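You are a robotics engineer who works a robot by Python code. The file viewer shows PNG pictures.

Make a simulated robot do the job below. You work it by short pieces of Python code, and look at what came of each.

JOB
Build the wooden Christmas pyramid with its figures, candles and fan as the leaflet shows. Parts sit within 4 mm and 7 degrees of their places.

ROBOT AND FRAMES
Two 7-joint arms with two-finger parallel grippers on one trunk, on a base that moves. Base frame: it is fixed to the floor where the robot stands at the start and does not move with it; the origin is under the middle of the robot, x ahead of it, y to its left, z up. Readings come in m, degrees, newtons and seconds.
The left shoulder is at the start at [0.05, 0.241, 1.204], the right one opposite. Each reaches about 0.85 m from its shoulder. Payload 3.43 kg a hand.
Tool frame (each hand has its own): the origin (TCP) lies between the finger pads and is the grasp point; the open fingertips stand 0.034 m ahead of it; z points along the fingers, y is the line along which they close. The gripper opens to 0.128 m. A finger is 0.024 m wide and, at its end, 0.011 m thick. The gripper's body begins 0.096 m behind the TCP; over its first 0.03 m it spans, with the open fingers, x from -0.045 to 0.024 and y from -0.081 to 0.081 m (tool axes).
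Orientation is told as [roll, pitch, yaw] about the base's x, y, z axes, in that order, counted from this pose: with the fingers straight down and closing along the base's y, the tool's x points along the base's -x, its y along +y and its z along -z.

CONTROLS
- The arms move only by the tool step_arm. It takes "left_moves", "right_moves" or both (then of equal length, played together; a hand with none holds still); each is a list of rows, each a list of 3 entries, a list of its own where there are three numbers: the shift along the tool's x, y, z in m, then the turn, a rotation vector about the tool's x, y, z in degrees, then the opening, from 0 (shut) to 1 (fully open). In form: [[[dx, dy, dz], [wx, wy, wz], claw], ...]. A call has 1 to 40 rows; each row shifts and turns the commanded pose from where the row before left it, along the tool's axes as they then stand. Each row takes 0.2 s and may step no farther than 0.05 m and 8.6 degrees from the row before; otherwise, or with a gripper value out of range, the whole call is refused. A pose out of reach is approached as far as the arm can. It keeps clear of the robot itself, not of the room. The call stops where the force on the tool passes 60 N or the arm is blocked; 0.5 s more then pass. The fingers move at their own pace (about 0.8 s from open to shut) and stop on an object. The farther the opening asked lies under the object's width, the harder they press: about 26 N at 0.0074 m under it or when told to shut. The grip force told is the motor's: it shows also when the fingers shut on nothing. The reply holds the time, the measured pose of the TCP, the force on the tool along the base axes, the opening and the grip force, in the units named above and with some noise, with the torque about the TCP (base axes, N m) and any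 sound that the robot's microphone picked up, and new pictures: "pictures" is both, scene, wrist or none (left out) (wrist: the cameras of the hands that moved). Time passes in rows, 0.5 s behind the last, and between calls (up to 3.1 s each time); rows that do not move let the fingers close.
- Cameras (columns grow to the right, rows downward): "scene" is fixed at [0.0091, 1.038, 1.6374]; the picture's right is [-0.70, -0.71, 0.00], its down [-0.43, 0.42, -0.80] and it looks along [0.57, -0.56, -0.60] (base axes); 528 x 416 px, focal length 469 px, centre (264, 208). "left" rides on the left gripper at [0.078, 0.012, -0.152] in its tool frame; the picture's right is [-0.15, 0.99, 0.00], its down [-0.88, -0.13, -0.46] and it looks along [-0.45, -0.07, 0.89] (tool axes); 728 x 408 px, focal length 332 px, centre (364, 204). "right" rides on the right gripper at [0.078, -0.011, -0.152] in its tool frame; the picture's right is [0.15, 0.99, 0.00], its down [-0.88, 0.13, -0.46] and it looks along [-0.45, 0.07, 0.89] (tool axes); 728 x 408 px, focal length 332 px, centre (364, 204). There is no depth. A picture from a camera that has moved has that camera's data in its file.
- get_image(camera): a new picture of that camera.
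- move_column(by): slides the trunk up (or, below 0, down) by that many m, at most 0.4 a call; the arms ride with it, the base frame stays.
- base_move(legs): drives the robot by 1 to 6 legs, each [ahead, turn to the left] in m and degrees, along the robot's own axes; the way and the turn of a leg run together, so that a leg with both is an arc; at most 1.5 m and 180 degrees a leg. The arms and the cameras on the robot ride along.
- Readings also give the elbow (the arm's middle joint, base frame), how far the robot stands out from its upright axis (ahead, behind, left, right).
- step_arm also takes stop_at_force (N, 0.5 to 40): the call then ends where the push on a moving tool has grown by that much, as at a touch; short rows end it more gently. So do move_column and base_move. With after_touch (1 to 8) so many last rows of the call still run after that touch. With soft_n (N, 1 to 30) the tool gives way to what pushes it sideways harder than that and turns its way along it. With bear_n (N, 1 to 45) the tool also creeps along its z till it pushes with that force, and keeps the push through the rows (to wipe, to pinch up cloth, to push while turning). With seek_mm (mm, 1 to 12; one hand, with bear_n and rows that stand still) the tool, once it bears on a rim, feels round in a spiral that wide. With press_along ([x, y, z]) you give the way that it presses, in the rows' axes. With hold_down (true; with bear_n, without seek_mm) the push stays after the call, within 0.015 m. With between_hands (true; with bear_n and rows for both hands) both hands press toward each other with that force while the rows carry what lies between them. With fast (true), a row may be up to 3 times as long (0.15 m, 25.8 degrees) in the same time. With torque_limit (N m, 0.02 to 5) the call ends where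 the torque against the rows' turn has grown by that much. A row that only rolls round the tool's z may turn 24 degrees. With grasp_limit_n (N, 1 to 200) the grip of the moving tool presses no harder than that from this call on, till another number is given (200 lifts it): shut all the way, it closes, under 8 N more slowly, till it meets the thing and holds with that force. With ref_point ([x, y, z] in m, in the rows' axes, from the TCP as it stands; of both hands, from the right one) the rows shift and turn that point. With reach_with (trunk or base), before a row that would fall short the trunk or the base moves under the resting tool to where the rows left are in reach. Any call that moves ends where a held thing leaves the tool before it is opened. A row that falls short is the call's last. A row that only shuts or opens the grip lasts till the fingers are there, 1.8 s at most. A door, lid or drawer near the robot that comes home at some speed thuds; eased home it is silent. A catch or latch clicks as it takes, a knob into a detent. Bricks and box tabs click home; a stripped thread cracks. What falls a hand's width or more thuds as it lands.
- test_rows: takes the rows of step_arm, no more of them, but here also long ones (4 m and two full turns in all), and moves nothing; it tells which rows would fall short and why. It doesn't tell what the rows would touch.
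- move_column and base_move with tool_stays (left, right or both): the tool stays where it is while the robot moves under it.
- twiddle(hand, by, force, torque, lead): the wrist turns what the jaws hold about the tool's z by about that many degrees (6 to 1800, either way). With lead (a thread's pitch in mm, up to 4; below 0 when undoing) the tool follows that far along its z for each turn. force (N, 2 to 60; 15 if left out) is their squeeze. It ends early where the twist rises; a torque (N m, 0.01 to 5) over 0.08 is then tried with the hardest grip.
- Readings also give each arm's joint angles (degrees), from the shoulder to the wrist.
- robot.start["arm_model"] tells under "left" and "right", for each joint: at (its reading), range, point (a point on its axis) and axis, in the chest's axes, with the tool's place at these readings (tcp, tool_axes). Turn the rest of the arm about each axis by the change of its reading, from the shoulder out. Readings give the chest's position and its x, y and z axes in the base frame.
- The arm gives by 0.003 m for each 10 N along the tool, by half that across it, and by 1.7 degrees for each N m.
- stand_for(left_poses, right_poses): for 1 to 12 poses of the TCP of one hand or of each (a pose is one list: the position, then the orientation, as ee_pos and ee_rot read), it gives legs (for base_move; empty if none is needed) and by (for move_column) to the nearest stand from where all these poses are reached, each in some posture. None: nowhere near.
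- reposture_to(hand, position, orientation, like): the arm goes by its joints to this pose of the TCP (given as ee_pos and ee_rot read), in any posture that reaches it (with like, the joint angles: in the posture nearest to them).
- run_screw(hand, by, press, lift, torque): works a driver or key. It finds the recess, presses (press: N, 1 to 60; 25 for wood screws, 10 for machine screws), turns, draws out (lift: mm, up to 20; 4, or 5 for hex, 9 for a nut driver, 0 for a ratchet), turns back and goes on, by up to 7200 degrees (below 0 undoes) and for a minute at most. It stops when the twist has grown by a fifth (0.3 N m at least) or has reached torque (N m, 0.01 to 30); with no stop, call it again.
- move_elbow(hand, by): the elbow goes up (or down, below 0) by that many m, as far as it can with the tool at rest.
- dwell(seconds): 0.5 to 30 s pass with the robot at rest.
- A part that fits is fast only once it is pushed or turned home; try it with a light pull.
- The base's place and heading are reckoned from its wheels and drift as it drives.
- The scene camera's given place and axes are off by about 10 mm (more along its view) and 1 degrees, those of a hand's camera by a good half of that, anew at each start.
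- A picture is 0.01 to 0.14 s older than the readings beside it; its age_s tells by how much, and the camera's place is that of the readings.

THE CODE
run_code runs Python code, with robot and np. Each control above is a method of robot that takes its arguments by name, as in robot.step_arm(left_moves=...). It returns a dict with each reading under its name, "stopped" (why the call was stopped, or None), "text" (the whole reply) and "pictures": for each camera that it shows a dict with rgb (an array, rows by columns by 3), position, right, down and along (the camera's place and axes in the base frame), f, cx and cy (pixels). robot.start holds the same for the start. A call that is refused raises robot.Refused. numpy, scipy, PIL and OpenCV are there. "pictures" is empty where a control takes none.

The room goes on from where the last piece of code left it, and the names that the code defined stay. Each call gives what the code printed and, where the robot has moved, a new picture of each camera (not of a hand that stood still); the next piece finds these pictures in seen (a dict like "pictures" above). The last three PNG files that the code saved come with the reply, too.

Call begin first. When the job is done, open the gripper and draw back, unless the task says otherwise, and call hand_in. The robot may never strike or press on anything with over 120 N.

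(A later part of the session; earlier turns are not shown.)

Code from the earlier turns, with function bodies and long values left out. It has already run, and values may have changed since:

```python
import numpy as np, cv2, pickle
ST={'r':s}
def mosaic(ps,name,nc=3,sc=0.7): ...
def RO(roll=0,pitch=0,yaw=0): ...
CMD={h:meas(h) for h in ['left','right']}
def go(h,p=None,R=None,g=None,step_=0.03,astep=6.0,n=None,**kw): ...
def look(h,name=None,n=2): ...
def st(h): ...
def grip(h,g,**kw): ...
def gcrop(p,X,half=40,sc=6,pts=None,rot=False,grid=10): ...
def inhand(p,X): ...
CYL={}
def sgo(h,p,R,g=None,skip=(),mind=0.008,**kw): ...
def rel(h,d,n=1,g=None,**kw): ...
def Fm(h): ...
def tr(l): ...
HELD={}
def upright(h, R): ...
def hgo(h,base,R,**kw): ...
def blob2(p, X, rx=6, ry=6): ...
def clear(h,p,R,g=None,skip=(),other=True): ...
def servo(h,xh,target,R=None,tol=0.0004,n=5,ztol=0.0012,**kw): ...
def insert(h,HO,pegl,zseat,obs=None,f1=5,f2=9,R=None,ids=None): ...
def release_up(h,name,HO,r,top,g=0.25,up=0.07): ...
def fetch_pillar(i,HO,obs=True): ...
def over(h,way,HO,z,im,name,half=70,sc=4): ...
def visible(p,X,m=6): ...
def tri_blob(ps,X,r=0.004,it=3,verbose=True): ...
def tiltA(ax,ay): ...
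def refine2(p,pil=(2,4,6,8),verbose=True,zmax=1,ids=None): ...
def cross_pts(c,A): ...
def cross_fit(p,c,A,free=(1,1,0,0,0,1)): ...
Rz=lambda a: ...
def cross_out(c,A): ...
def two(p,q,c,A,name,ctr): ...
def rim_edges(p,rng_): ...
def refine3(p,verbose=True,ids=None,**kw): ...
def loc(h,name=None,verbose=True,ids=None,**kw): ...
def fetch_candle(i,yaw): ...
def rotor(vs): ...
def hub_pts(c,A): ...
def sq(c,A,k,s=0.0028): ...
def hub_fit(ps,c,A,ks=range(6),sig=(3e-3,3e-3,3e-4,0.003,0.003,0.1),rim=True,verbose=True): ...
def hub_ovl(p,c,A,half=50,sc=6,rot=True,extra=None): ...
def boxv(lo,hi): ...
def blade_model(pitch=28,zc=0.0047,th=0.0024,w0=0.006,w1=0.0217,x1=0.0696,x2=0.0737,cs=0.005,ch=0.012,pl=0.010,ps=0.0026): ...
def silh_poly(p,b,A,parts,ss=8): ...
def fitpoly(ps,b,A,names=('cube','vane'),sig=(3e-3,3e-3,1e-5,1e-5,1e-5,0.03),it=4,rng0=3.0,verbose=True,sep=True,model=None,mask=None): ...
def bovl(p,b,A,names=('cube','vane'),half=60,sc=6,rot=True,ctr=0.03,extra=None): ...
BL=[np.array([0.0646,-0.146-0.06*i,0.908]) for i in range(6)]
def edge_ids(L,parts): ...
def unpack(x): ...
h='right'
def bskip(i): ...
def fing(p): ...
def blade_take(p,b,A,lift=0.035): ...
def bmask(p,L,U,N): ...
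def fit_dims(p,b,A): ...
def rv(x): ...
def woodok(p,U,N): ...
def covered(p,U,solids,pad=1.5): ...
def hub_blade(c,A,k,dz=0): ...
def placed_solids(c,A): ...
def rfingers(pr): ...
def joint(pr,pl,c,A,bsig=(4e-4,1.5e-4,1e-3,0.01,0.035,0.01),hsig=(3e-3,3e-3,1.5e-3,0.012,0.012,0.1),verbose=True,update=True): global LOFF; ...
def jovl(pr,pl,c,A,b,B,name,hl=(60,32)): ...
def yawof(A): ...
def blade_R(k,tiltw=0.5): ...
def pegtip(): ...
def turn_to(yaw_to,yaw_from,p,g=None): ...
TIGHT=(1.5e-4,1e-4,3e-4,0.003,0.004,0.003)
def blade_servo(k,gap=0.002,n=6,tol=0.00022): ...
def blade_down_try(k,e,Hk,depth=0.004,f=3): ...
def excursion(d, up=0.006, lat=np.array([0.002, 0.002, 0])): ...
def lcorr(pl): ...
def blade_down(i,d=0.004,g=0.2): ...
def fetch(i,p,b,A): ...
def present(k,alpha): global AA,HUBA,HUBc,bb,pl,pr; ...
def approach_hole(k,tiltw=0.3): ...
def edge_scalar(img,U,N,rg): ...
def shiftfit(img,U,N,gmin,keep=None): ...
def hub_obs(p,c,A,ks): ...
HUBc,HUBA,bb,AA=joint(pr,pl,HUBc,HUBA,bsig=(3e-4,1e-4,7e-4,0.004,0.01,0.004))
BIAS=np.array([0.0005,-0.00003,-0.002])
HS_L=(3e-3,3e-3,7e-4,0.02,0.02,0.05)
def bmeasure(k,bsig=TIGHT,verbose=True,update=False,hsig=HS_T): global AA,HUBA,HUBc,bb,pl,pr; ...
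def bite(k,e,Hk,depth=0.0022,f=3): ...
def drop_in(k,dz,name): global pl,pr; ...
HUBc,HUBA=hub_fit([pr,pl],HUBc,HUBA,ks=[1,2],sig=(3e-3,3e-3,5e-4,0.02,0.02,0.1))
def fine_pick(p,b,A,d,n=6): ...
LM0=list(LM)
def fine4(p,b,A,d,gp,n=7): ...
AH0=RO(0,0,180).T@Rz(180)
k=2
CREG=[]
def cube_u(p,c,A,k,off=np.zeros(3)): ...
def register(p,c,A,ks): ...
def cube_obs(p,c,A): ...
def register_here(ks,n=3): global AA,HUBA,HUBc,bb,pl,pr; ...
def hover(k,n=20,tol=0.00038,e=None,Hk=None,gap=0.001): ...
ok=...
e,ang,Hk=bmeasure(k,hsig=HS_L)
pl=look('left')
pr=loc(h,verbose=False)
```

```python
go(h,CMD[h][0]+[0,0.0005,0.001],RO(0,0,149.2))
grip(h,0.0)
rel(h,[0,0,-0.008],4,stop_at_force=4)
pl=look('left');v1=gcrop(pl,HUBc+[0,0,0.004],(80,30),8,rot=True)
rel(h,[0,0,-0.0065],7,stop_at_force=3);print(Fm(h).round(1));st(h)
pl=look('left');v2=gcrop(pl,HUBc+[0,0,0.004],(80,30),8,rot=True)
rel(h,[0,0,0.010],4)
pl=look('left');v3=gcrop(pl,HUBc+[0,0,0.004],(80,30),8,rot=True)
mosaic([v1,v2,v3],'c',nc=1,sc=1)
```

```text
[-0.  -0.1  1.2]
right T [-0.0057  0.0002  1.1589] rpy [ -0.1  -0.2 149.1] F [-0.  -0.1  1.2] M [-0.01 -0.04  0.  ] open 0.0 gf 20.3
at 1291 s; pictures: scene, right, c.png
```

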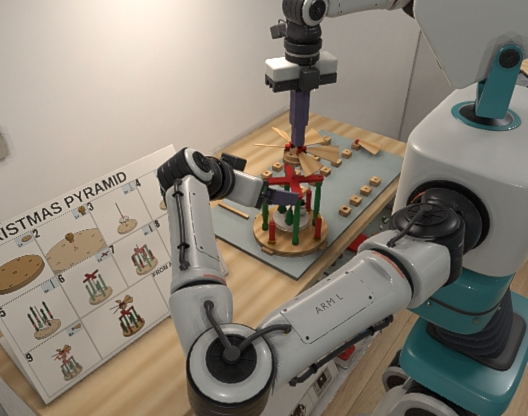

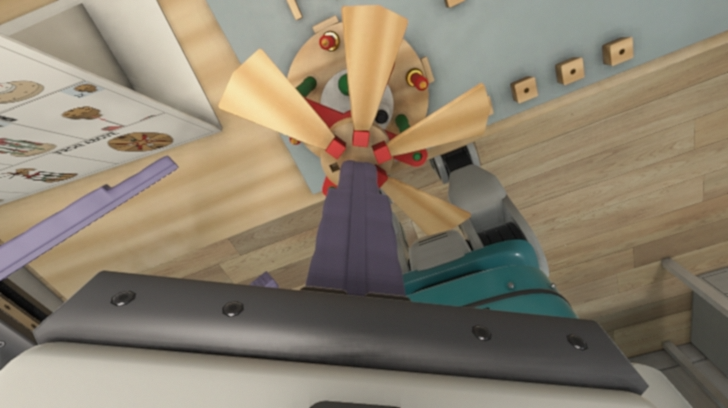

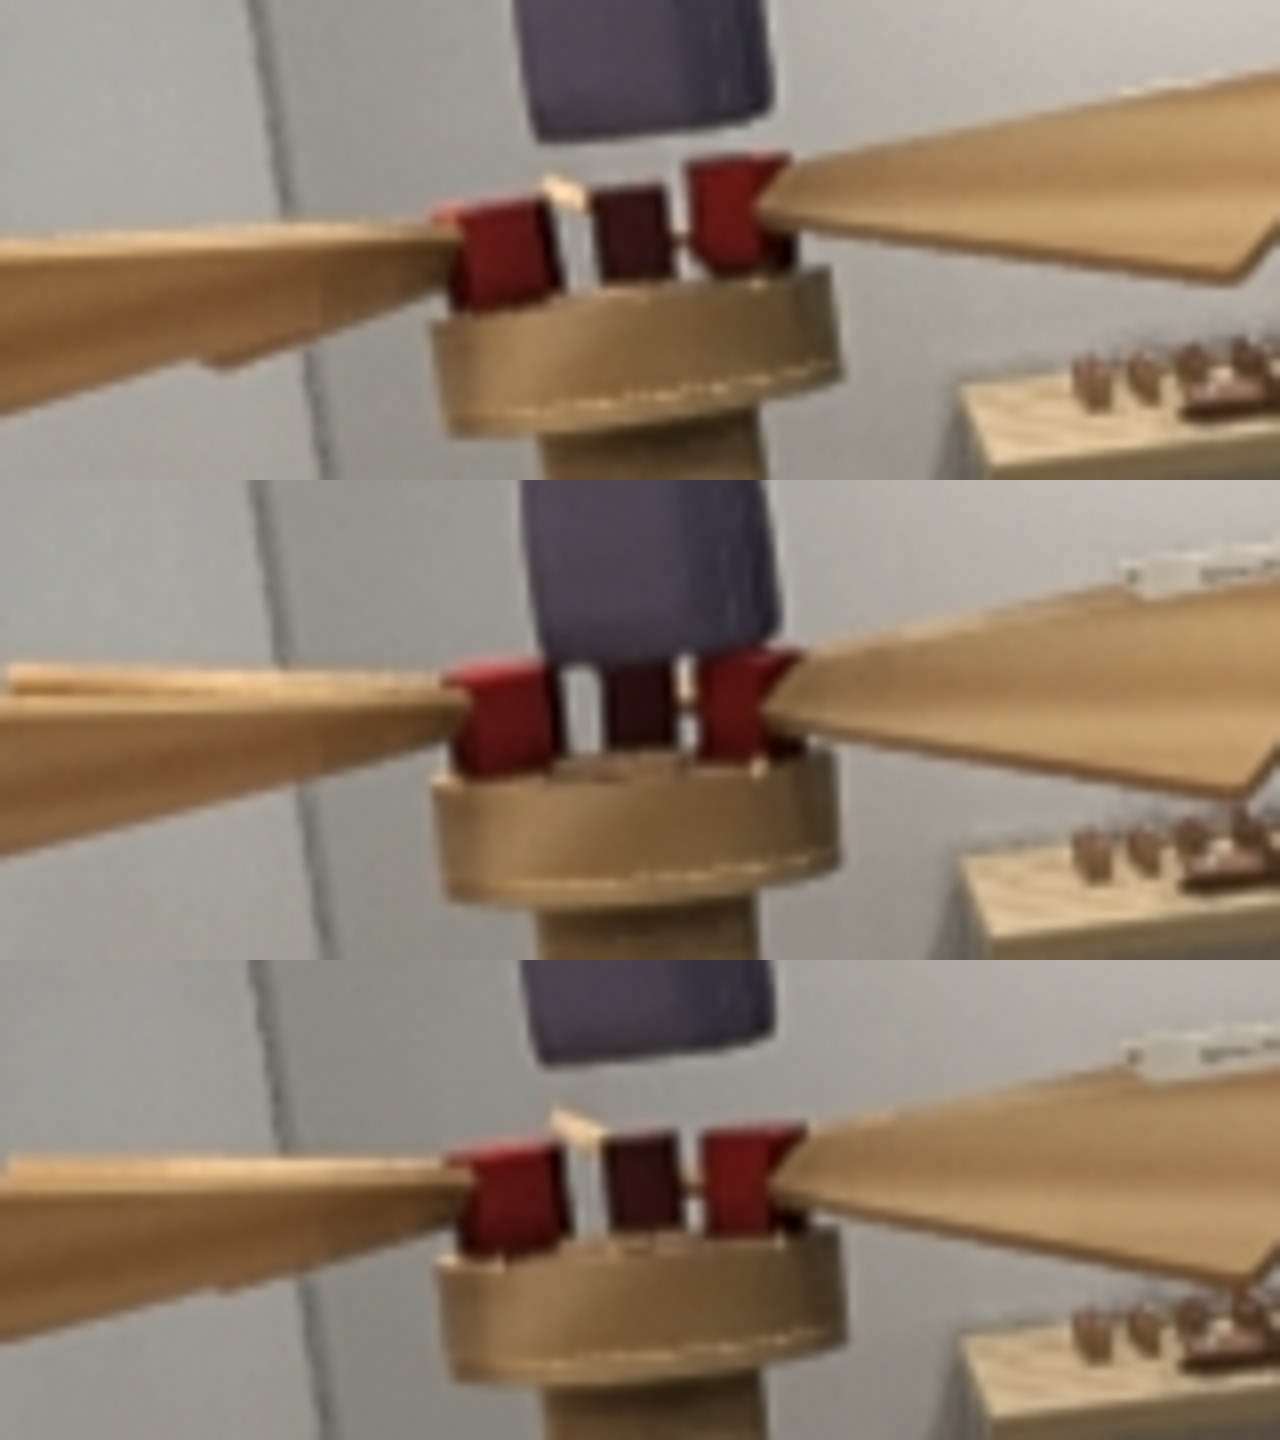

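```python
rel(h,[0,0,0.03],3);grip(h,0.25)
pr=loc(h,verbose=False);pl=look('left');PH=pr
lcorr(pl);HUBc,HUBA=hub_fit([pr,pl],HUBc,Rz(29.3),ks=[1],sig=(3e-3,3e-3,5e-4,0.03,0.03,0.1))
LM=LM0+[(np.array([0.0645,-0.1462-0.06*i,0.908]),0.0033) for i in range(5)]
GPB=np.array([-0.0088,0,0.034])
turn_to(180,149,[0.02,-0.03,1.205])
p,b,A=blade_down(5,d=0.0046);st(h)
p,b,A,ok=fine_pick(p,b,A,0.0046);print(ok)
mosaic([bovl(p,b,A,half=50,sc=6,rot=False,ctr=0.01,extra=fing(p))],'a',nc=1,sc=1)
```

```text
at [-0.0075  0.0005  1.1996] [  0.    -0.09 149.18]
hub [-0.0017 -0.0023  1.1148] tilt [-1.71 -2.77] yaw 29.27 [('r', 1)] [45, 104] 0.03
refine3 n 1 0 dt [ 0.35 -2.19 -0.22] dR [-0.01 -0.01 -0.  ] res 0.13 -
 at [ 0.0698 -0.4486  1.0002] [  0.1    2.2  179.79]
blade [ 0.0638 -0.4465  0.908 ] rpy [ -0.03   2.   179.2 ] n [155] med 0.1 grow [-0.03]
refine3 n 0 0 dt [0. 0. 0.] dR [0. 0. 0.] res - -
 at [ 0.0734 -0.4435  0.9575] [ -0.01   2.14 179.9 ]
blade [ 0.0642 -0.4439  0.908 ] rpy [ -0.02   2.   179.38] n [174] med 0.11 grow [-0.15]
refine3 n 2 0 dt [-0.53 -1.36 -0.47] dR [-0.01  0.    0.02] res 0.28 -
 at [ 0.0705 -0.4451  0.9534] [  0.05   2.12 179.77]
blade [ 0.0658 -0.4446  0.9081] rpy [   0.    2. -180.] n [55] med 0.06 grow [0.82]
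  err in hand [ 2.73 -0.55  3.77]
refine3 n 1 0 dt [ 0.11 -1.8  -0.18] dR [-0.01 -0.   -0.  ] res 0.1 -
 at [ 0.073  -0.4446  0.9505] [ -0.01   2.17 179.83]
blade [ 0.0639 -0.4467  0.908 ] rpy [ -0.02   2.   179.4 ] n [154] med 0.1 grow [-0.1]
  err in hand [-1.55  2.08  0.72]
refine3 n 2 0 dt [ 0.33 -1.54 -0.93] dR [-0.01 -0.    0.  ] res 0.16 -
 at [ 0.0717 -0.4476  0.9494] [ -0.01   2.07 179.78]
blade [ 0.064  -0.4466  0.908 ] rpy [ -0.03   2.   179.07] n [131] med 0.11 grow [-0.16]
  err in hand [-0.15 -0.96 -0.25]
refine3 n 1 0 dt [ 0.92 -1.94 -0.41] dR [-0.01 -0.   -0.  ] res 0.11 -
 at [ 0.0725 -0.4468  0.9506] [  0.04   2.07 179.81]
blade [ 0.0636 -0.4467  0.908 ] rpy [ -0.03   2.   179.16] n [143] med 0.09 grow [-0.1]
  err in hand [-1.32 -0.12  0.9 ]
refine3 n 0 0 dt [0. 0. 0.] dR [0. 0. 0.] res - -
 at [ 0.0715 -0.4448  0.951 ] [ -0.01   2.12 179.76]
blade [ 0.0626 -0.4446  0.9079] rpy [ -0.03   2.   179.17] n [144] med 0.09 grow [-0.09]
  err in hand [-1.47 -0.21  1.29]
right T [ 0.0716 -0.4463  0.9508] rpy [  0.    2.1 179.7] F [-0.1 -0.2  0.2] M [ 0.01 -0.   -0.01] open 0.0259 gf 0.1
  err in hand [-1.47 -0.21  1.29]
 at [ 0.071  -0.4468  0.9497] [  0.02   2.14 179.8 ]
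  err in hand [ 0.22 -0.11 -0.02]
True
at 1309 s; pictures: scene, right, a.png
```

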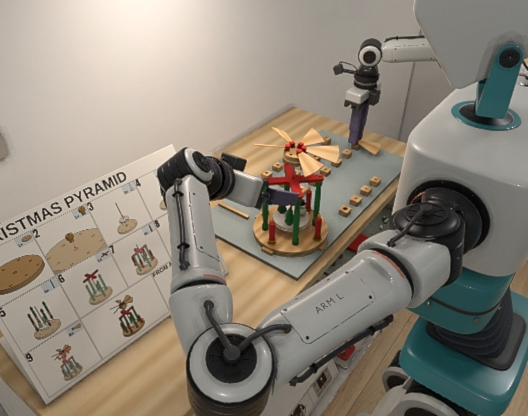

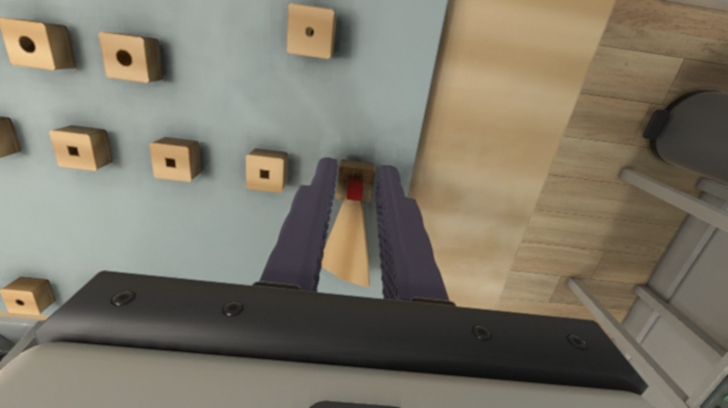

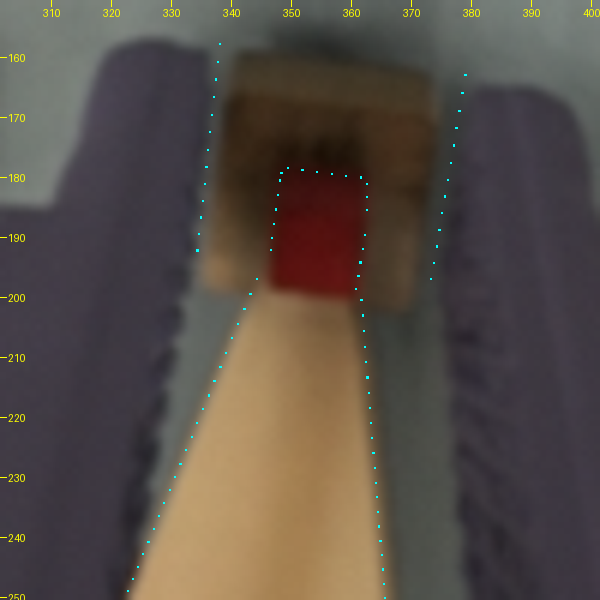

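```python
bh=inhand(p,b);Ah=p['RT'].T@A;print(bh)
grip(h,0.0);st(h);q1=look(h)
rel(h,[0,0,0.0045],3);st(h);q2=look(h)
robot.dwell(seconds=4);q3=look(h);st(h)
HELD[h]=dict(b=bh*[1,0,1]+BIAS,A=AH0.copy(),prof=None)
mosaic([gcrop(q,(356,195),45,5) for q in (q1,q2,q3)],'b',nc=3,sc=1)
```

```text
[-0.0089 -0.0001  0.0414]
right T [ 0.0711 -0.4451  0.9498] rpy [  0.    2.2 179.3] F [0.5 0.6 0.9] M [ 0.02 -0.03  0.  ] open 0.0091 gf 25.6
right T [ 0.0708 -0.4457  0.9534] rpy [  0.    2.2 179.4] F [ 1.6  0.8 -0.5] M [ 0.08 -0.08 -0.01] open 0.009 gf 25.7
right T [ 0.0708 -0.4458  0.9536] rpy [  0.    2.3 179.2] F [ 1.9  2.7 -0.3] M [ 0.08 -0.06  0.01] open 0.009 gf 26.3
at 1316 s; pictures: scene, right, b.png
```

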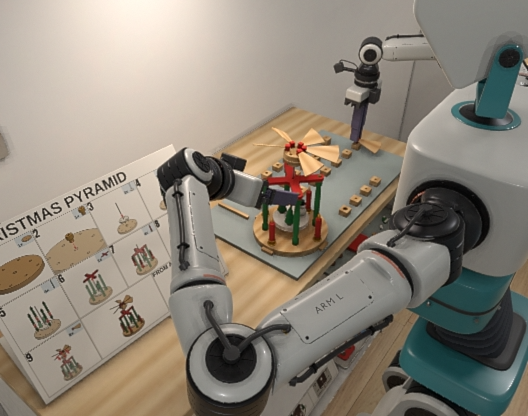

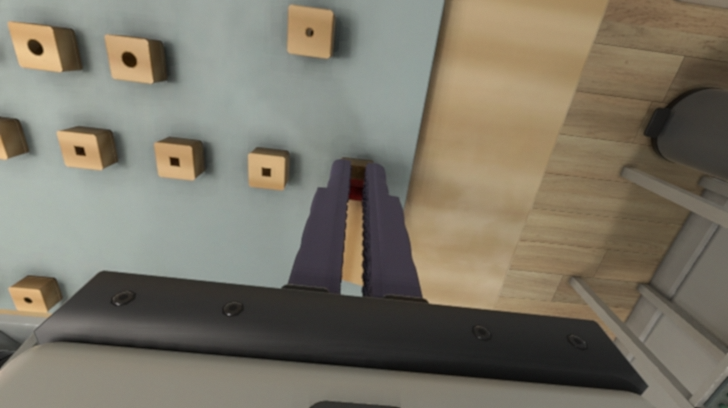

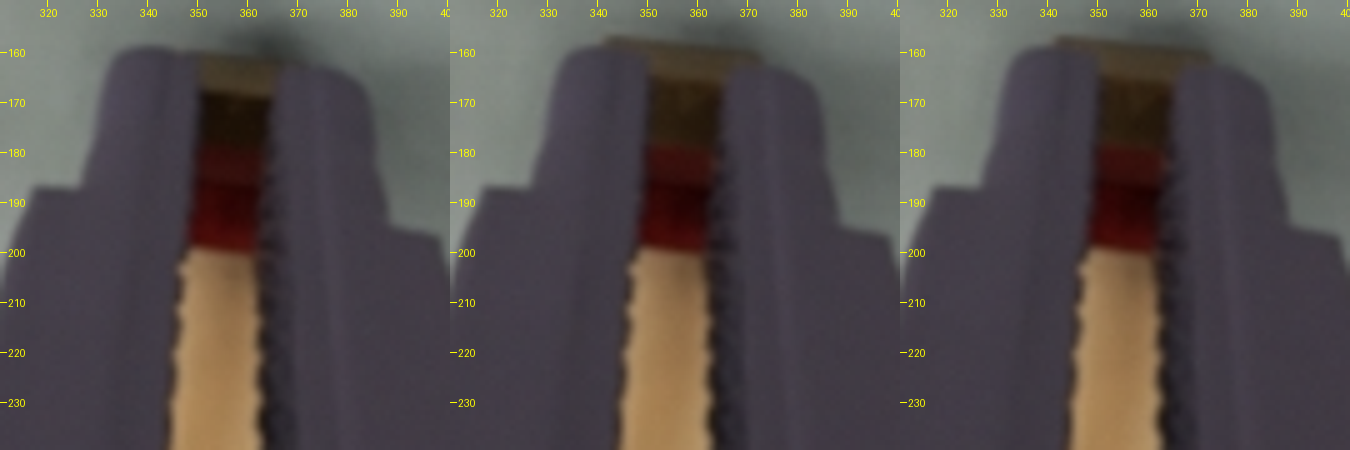

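```python
rel(h,[0.0005,0.0007,0.001],2);print(Fm(h).round(1))
for i in range(3):
    F=Fm(h);rel(h,[np.clip(F[0],-3,3)*0.00012,np.clip(F[1],-3,3)*0.00012,0.0025],2);print(Fm(h).round(1),ST['r']['right_opening'])
q4=look(h);robot.dwell(seconds=3);q5=look(h);st(h)
mosaic([gcrop(q,(356,195),45,5) for q in (q1,q4,q5)],'c',nc=3,sc=1)
```

```text
[ 1.7 -1.1 -1.3]
[-0.8 -1.1 -1.4] 0.009
[ 0.4 -0.7  0.2] 0.009
[-0.6  0.3  0.2] 0.009
right T [ 0.0712 -0.4438  0.9626] rpy [  0.1   2.  179.1] F [ 1.3 -0.1 -0.5] M [-0.02  0.02  0.02] open 0.009 gf 25.4
at 1328 s; pictures: scene, right, c.png
```

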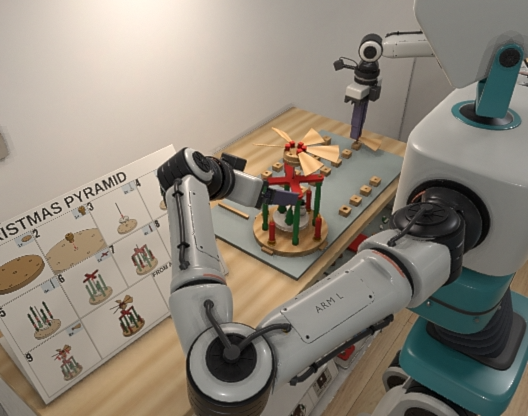

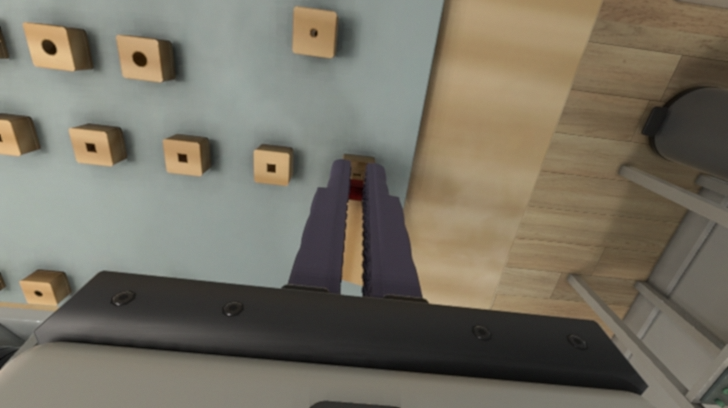

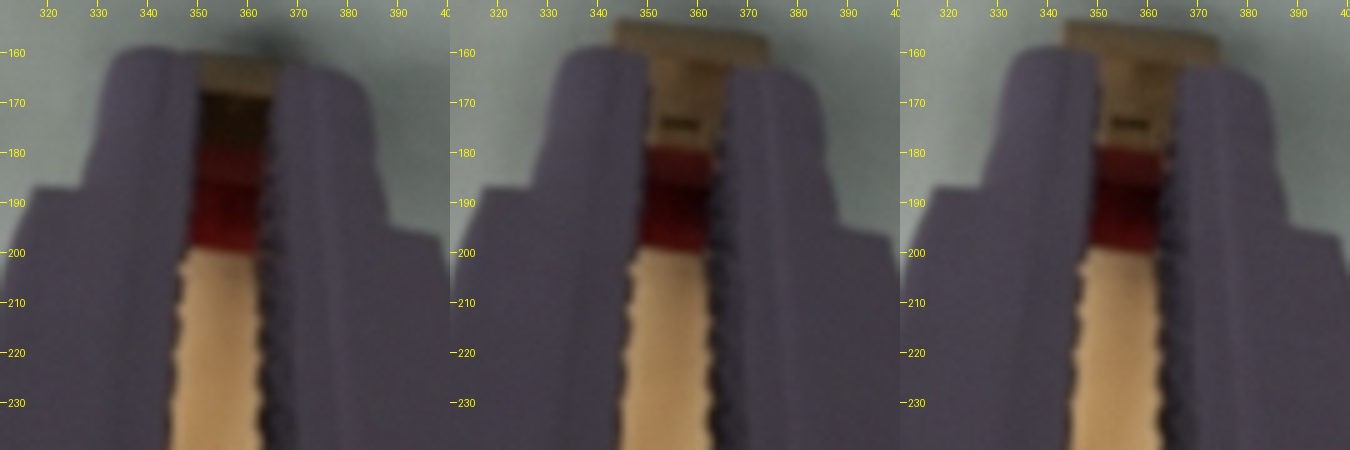

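```python
rel(h,[0,0,0.03],4)
for k_ in bskip(5): CYL.pop(k_,None)
CYL['blk5']=(0.0646,BL[5][1],0.016,0.89,0.908)
sgo(h,[0.06,-0.40,1.08],RO(0,0,180));sgo(h,[0.05,-0.30,1.205],RO(0,0,180))
assert ST['r']['right_opening']>0.007
k=1;CREG.clear();present(k,180)
jovl(pr,pl,HUBc,HUBA,bb,AA,'a',hl=(70,45))
rel(h,[0,0,0.01],2)
xy=HUBc[:2]+0.0085*np.array([0,1.]);turn_to(89.3,180,[xy[0],xy[1],1.203]);sgo(h,[xy[0],xy[1],1.196],CMD[h][1])
pr=loc(h,verbose=False);pl=look('left')
HUBc,HUBA,bb,AA=joint(pr,pl,HUBc,HUBA,bsig=TIGHT,hsig=(3e-3,3e-3,7e-4,0.01,0.01,0.03),update=False)
jovl(pr,pl,HUBc,HUBA,bb,AA,'b',hl=(70,45))
```

```text
at [-0.0109 -0.0007  1.1915] [ -0.08  -0.09 179.71]
hub [-0.0017 -0.0028  1.1139] tilt [-1.43 -1.6 ] yaw 29.14 [1] n [50, 78, 106, 7] maxres 0.17
 blade inhand mm [-7.96 -0.04 39.57] d [-0.4  -0.01 -0.2 ] [-0.05  0.11 -0.02] loff [-0.3   0.33 -1.12] [ 0.01 -0.01  0.  ] grow [0.01 0.07]
 at [-0.0008  0.0064  1.198 ] [-0.06 -0.06 89.49]
hub [-0.0008 -0.0026  1.1146] tilt [-1.43 -1.55] yaw 30.28 [1] n [32, 84, 45, 7] maxres 0.03
 blade inhand mm [-7.97 -0.01 39.53] d [0.02 0.03 0.05] [-0.02 -0.04 -0.01] loff [ 0.72  0.18 -0.52] [0.   0.02 0.  ] grow [-0.11  0.04]
at 1343 s; pictures: scene, right, a.png, b.png
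```

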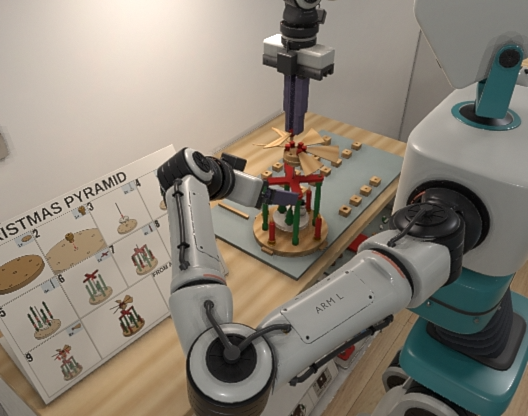

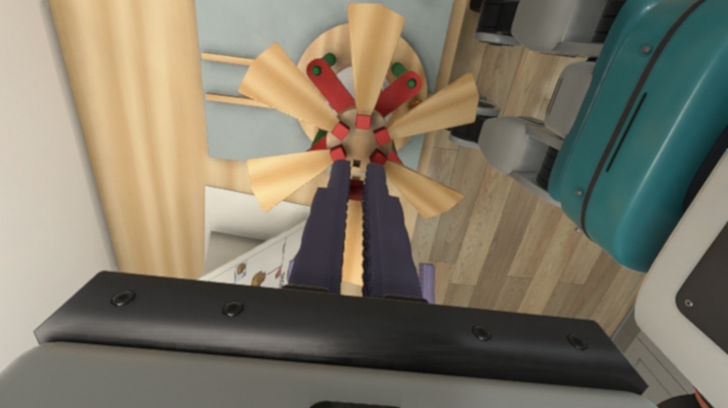

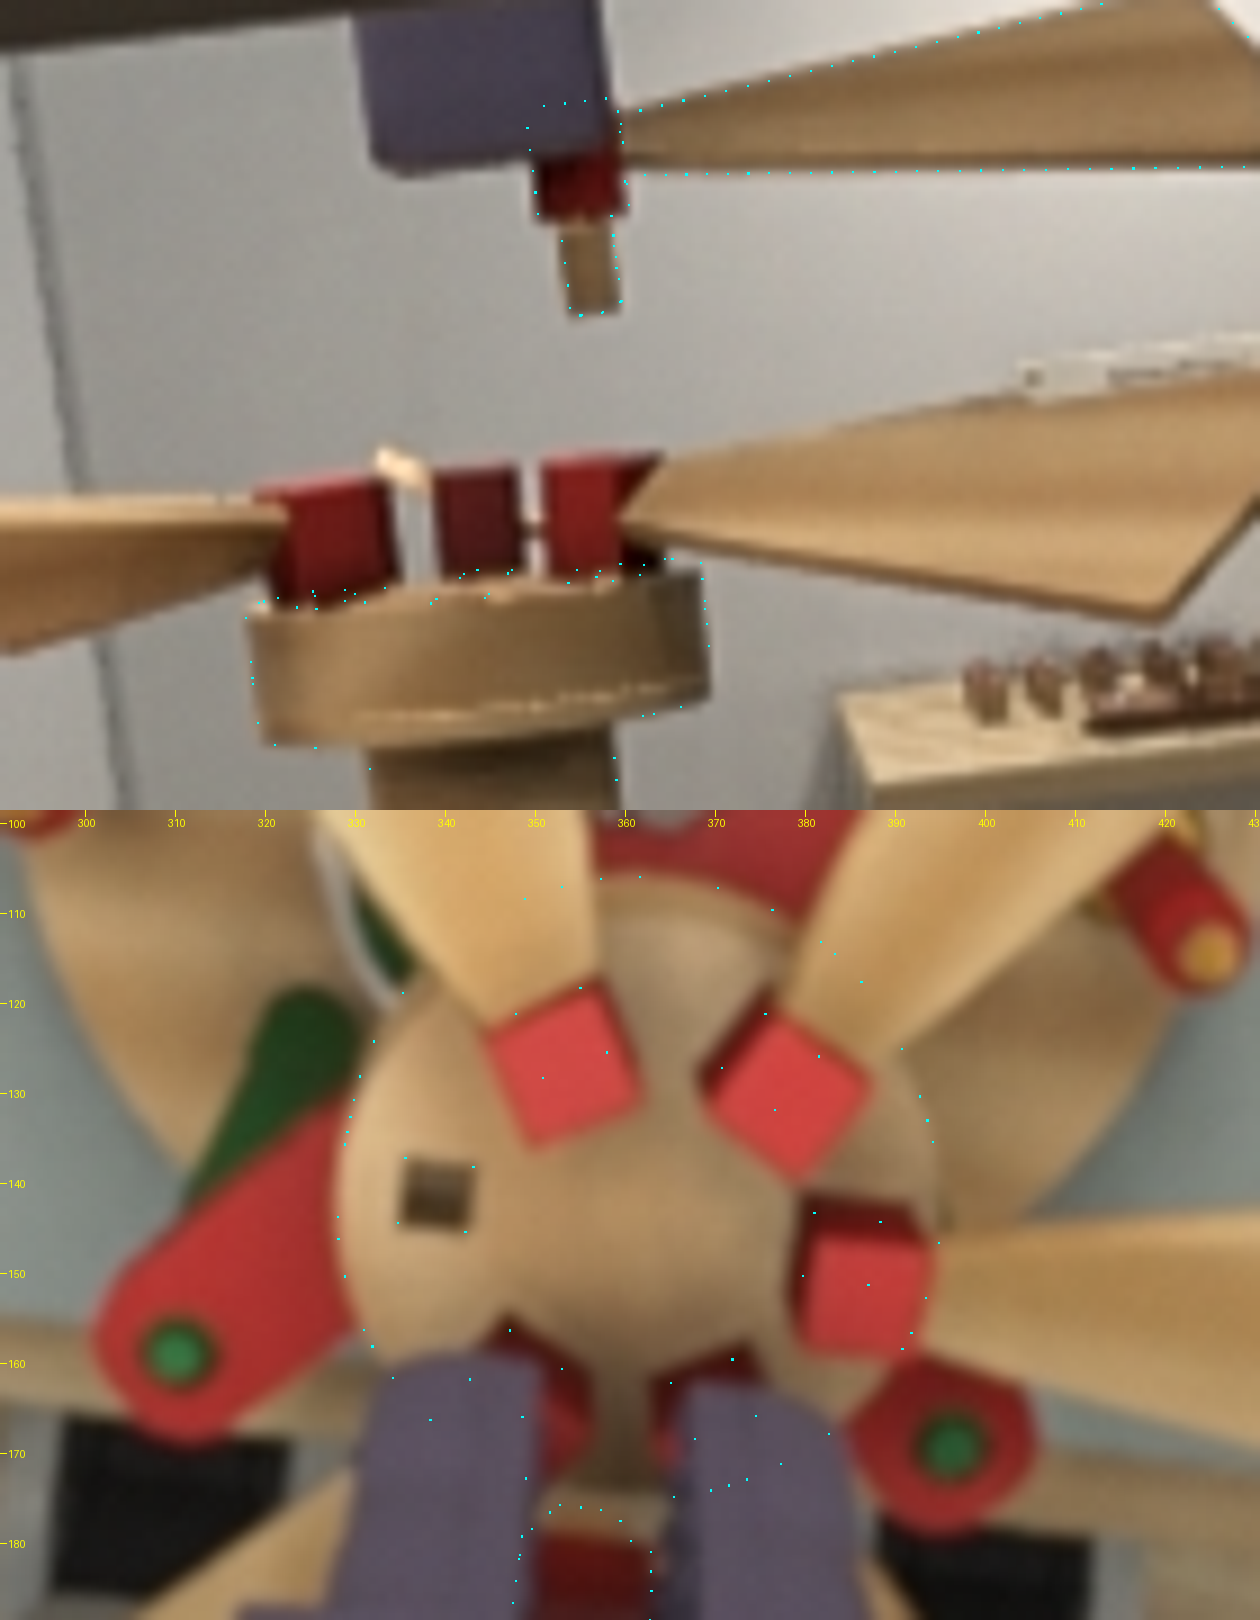

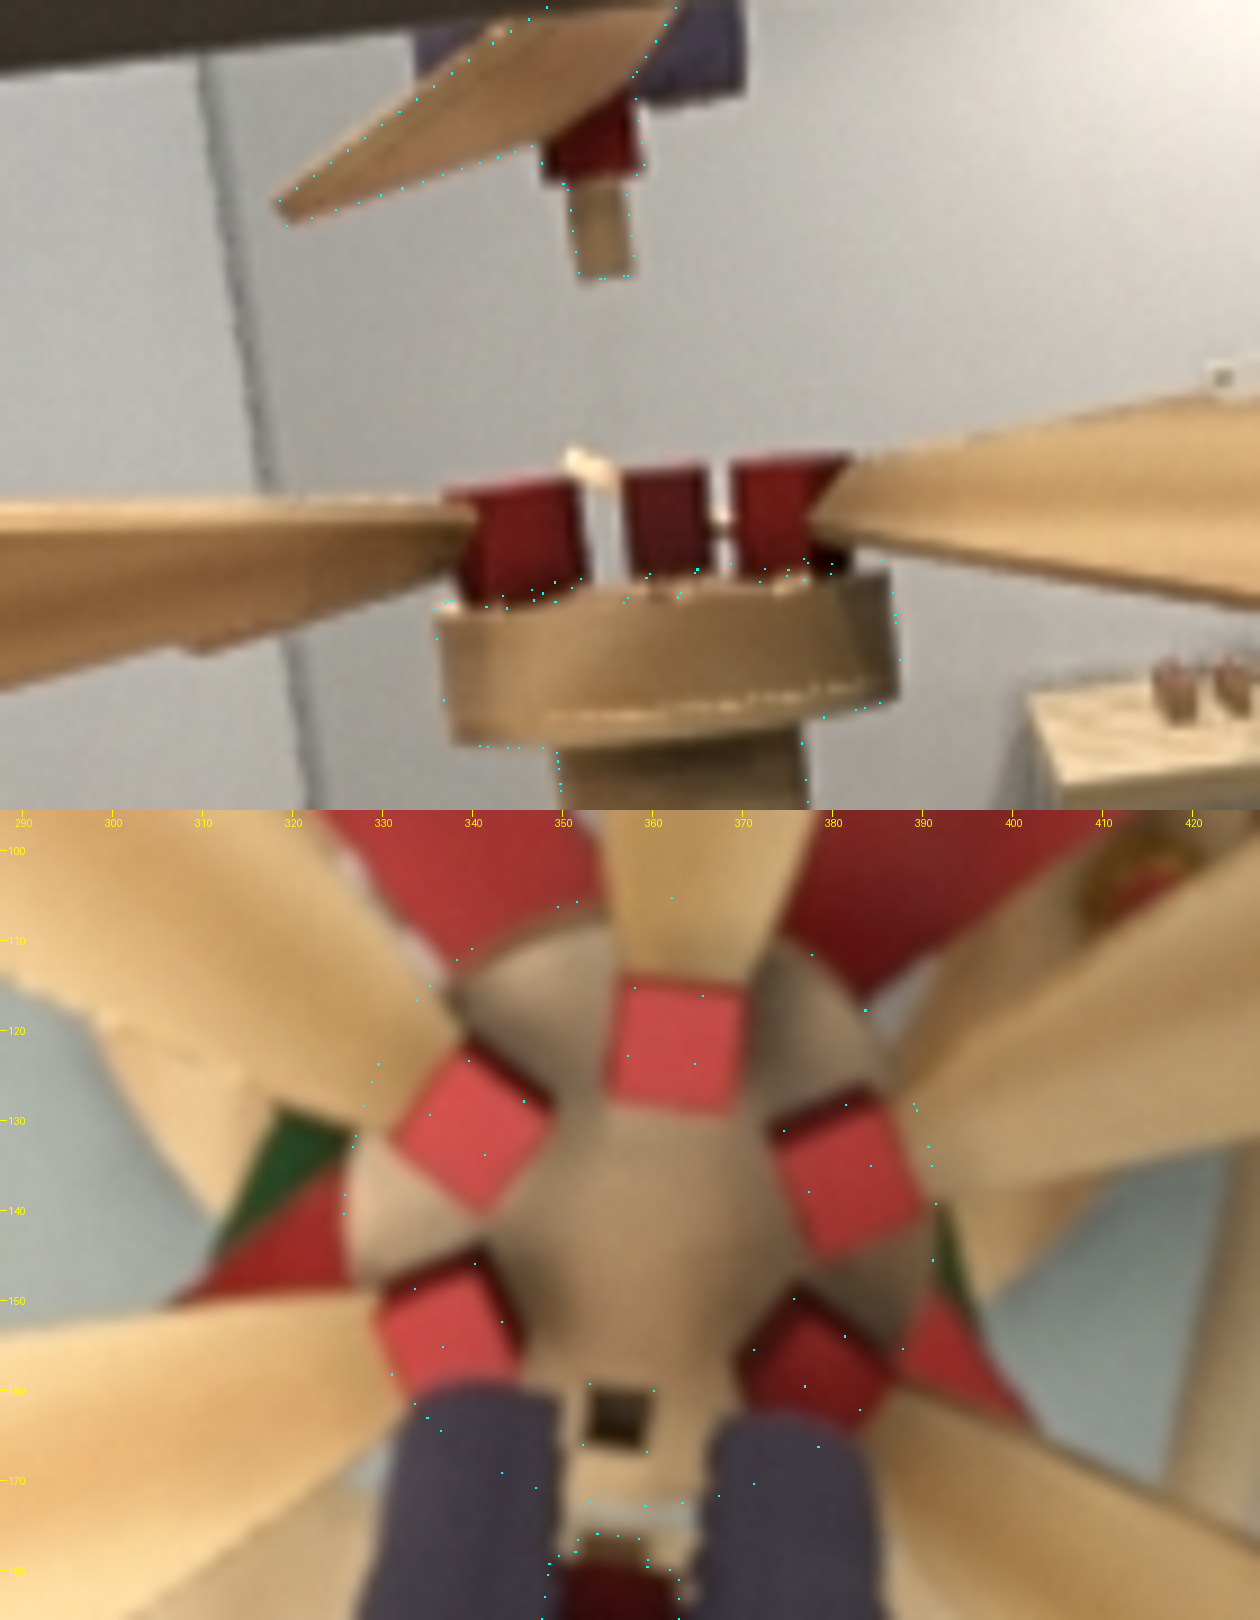

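```python
register_here([3,4,5])
e,ang,Hk=approach_hole(k,0.9)
ok,e,Hk=hover(k,e=e,Hk=Hk)
if ok: ok,e,Hk=bite(k,e,Hk,depth=0.0028)
print(ok)
jovl(pr,pl,HUBc,HUBA,bb,AA,'c',hl=(60,40))
```

```text
at [-0.0007  0.0065  1.198 ] [-0.06 -0.06 89.49]
hub [-0.0007 -0.0027  1.1146] tilt [-1.47 -1.56] yaw 30.36 [1] n [33, 91, 46, 7] maxres 0.04
 blade inhand mm [-7.97 -0.01 39.52] d [0.02 0.03 0.06] [-0.01 -0.03 -0.01] loff [ 0.77  0.22 -0.47] [0.   0.02 0.  ] grow [-0.06  0.03]
cube 3 (array([1.0766, 1.3464]), np.float64(-0.043445853305337484), np.float64(0.25538591159959656))
cube 4 (array([ 1.2588, -0.7439]), np.float64(0.4242654984308481), np.float64(0.1545180748430477))
cube 5 (array([-0.5938,  0.3155]), np.float64(0.20415667240212637), np.float64(0.10172632000215112))
 at [-0.0007  0.0065  1.198 ] [-0.06 -0.06 89.49]
hub [-0.0007 -0.0027  1.1146] tilt [-1.44 -1.56] yaw 30.33 [1] n [33, 75, 46, 7] maxres 0.04
 blade inhand mm [-7.97 -0.02 39.52] d [0.02 0.02 0.06] [-0.01 -0.03 -0.01] loff [ 0.78  0.16 -0.5 ] [0.   0.01 0.  ] grow [-0.07  0.03]
cube 3 (array([1.0773, 1.3448]), np.float64(0.0238072481276613), np.float64(0.22032720585295618))
cube 4 (array([ 1.2302, -0.7698]), np.float64(0.4047403282966542), np.float64(0.12980826699654227))
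cube 5 (array([-0.6125,  0.3683]), np.float64(0.21182607901760014), np.float64(0.10158975741706724))
 at [-0.0008  0.0065  1.198 ] [-0.06 -0.06 89.49]
hub [-0.0007 -0.0027  1.1146] tilt [-1.46 -1.54] yaw 30.35 [1] n [32, 86, 46, 7] maxres 0.03
 blade inhand mm [-7.97  0.   39.5 ] d [0.02 0.04 0.07] [-0.01 -0.03 -0.01] loff [ 0.75  0.21 -0.49] [0.   0.02 0.  ] grow [-0.07  0.03]
cube 3 (array([0.7487, 0.7507]), np.float64(0.14896100032426174), np.float64(0.19904768870322084))
cube 4 (array([ 1.3562, -0.7237]), np.float64(0.43615727724743986), np.float64(0.2171010327415135))
cube 5 (array([-0.7077,  0.3582]), np.float64(0.252410657699008), np.float64(0.07977787032723427))
[3, 4, 5] [[0.03 0.24 0.  ]
 [0.03 0.03 0.  ]
 [0.04 0.02 0.  ]]
 at [-0.0016  0.005   1.17  ] [-1.31 -1.39 90.35]
hub [-0.0011 -0.0026  1.1141] tilt [-1.47 -1.56] yaw 30.34 [13, 14, 15] n [24, 84, 44, 3] maxres 1.38
 blade inhand mm [-7.94  0.02 39.45] d [-0.01  0.06  0.12] [0.   0.33 0.05] loff [ 0.49  0.25 -1.05] [ 0.02  0.02 -0.01] grow [-0.05  0.1 ]
  tip rel hole (rad,tan,up) mm [-0.21 -0.8   6.  ] ang [0.12 0.6  0.01]
 at [-0.0014  0.005   1.1662] [-1.27 -1.39 90.29]
  tip rel hole (rad,tan,up) mm [-0.31 -0.75  2.3 ] ang [ 0.16  0.4  -0.08]
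 at [-0.0018  0.0049  1.1645] [-1.33 -1.39 90.3 ]
  tip rel hole (rad,tan,up) mm [-0.2  -0.54  1.05] ang [ 0.12  0.26 -0.12]
 at [-0.0019  0.0043  1.1664] [-1.3  -1.45 90.3 ]
  tip rel hole (rad,tan,up) mm [-0.55 -0.33  2.39] ang [ 0.15  0.38 -0.08]
 at [-0.0022  0.0045  1.1649] [-1.34 -1.4  90.32]
  tip rel hole (rad,tan,up) mm [-0.58 -0.21  1.41] ang [ 0.11  0.26 -0.12]
 at [-0.002   0.0042  1.1663] [-1.32 -1.48 90.34]
  tip rel hole (rad,tan,up) mm [-0.62 -0.35  2.45] ang [ 0.15  0.32 -0.08]
 at [-0.0022  0.0042  1.1652] [-1.36 -1.45 90.28]
  tip rel hole (rad,tan,up) mm [-0.57 -0.22  1.19] ang [ 0.1   0.24 -0.2 ]
 at [-0.0028  0.0057  1.1669] [-1.3  -1.41 90.28]
  tip rel hole (rad,tan,up) mm [0.57 0.47 2.99] ang [ 0.18  0.51 -0.17]
 at [-0.002   0.0055  1.1647] [-1.29 -1.41 90.34]
  tip rel hole (rad,tan,up) mm [ 0.36 -0.25  1.39] ang [ 0.18  0.25 -0.15]
F [-0.6 -0.8 -0.2]
 at [-0.0017  0.0055  1.1606] [-1.31 -1.4  90.36]
hub [-0.001  -0.0027  1.1144] tilt [-1.64 -1.3 ] yaw 31.4 [13, 14, 15] n [28, 88, 28, 0] maxres 0.5
 blade inhand mm [-7.95 -0.03 39.17] d [-0.    0.01  0.4 ] [0.02 0.2  0.04] loff [ 0.57  0.21 -0.81] [ 0.02 -0.01 -0.  ] grow [-0.02  0.11]
  tip rel hole (rad,tan,up) mm [ 0.21 -0.81 -3.35] ang [ 0.31  0.19 -1.05]
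True
at 1365 s; pictures: scene, right, c.png
```

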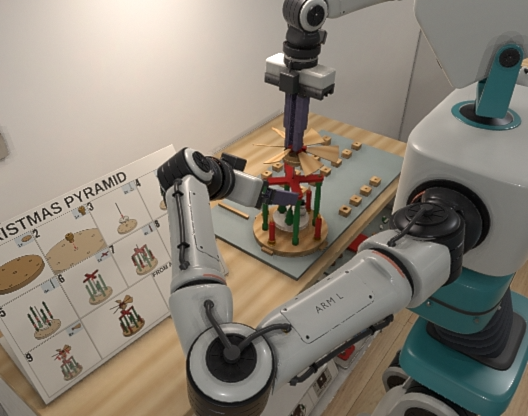

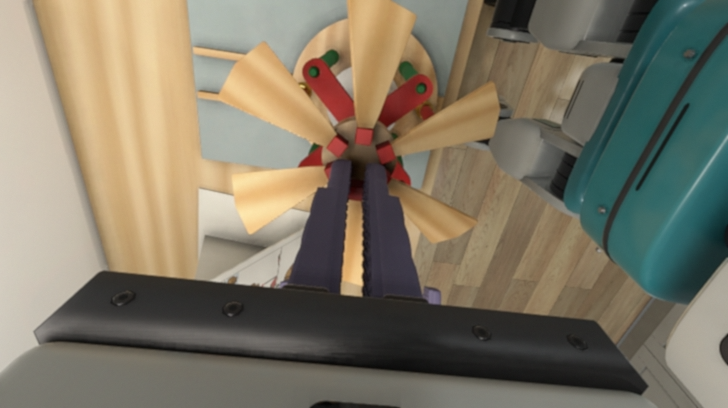

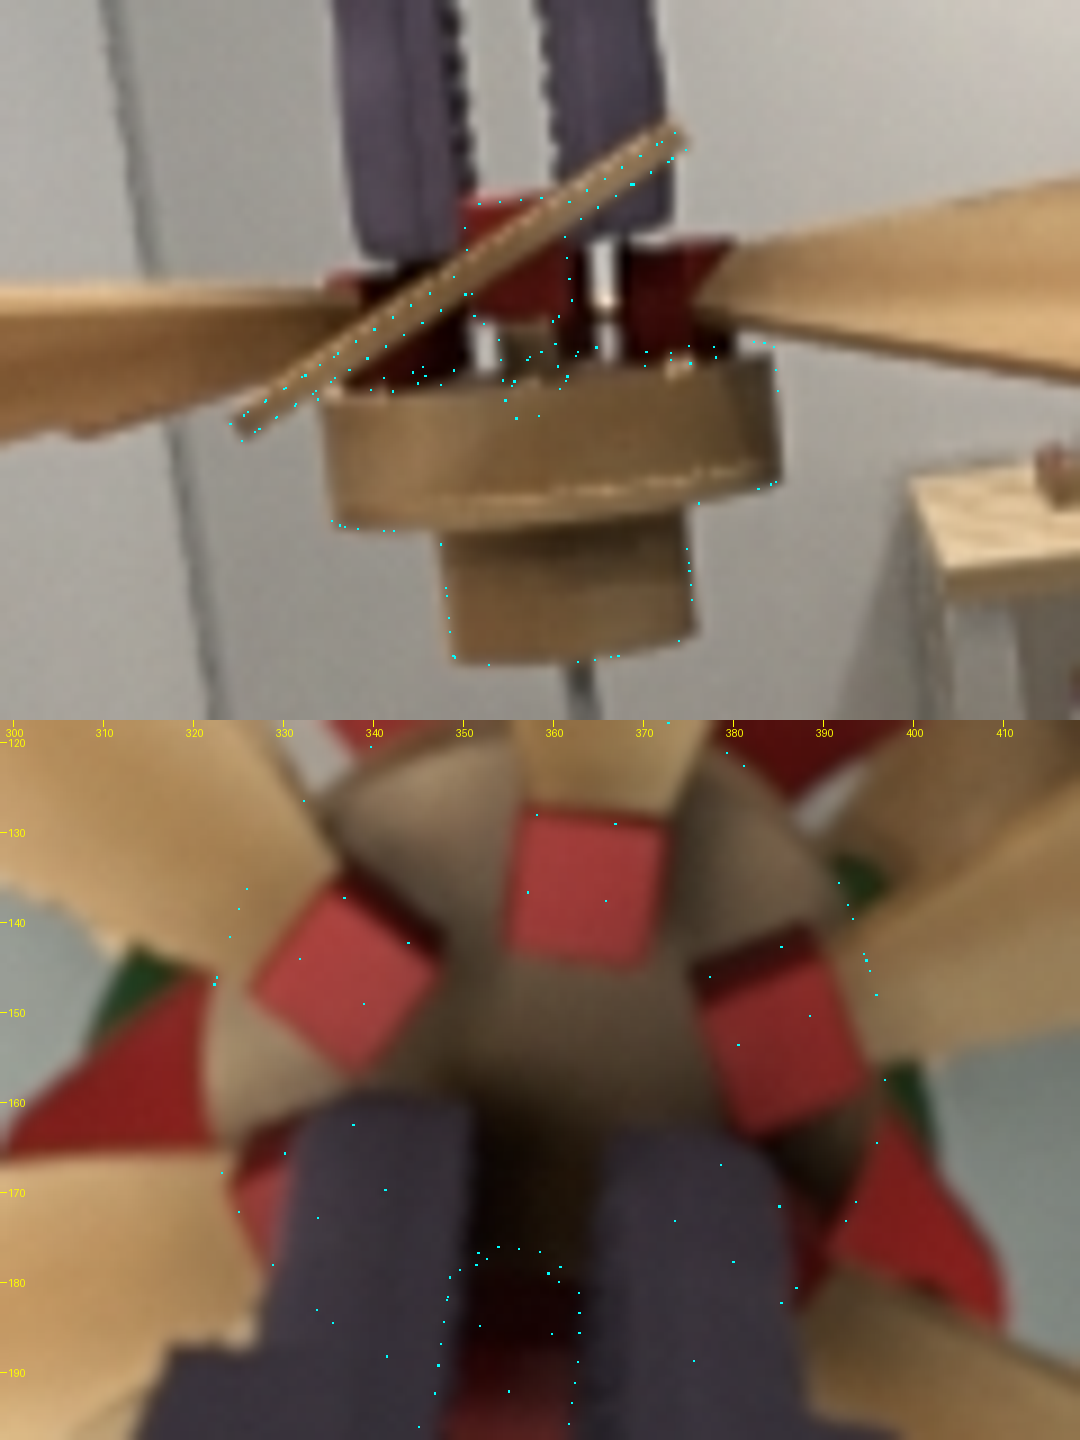

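```python
rel(h,[0.0003,0.0012,-0.0012],2,stop_at_force=3)
e,ang,Hk=bmeasure(k,hsig=HS_L)
drop_in(k,0.0008 if e[2]>-0.0043 else 0,'a')
```

```text
at [-0.0018  0.0068  1.1605] [-1.37 -1.44 90.32]
hub [-0.0006 -0.0016  1.1146] tilt [-1.47  0.06] yaw 29.58 [13, 14, 15] n [28, 71, 34, 1] maxres 0.4
 blade inhand mm [-7.94 -0.03 39.54] d [-0.02  0.01  0.03] [0.03 0.19 0.04] loff [ 0.56  0.28 -0.28] [ 0.02  0.01 -0.  ] grow [-0.06  0.07]
  tip rel hole (rad,tan,up) mm [ 0.46  0.26 -3.56] ang [ 0.08 -1.21  0.73]
[0.5 0.1 5. ]
right T [-0.0027  0.0072  1.1595] rpy [-1.3 -1.5 90.2] F [-0.4 -1.1 -0.5] M [-0.01 -0.03 -0.02] open 0.0136 gf 0.1
at 1371 s; pictures: scene, right, a.png
```

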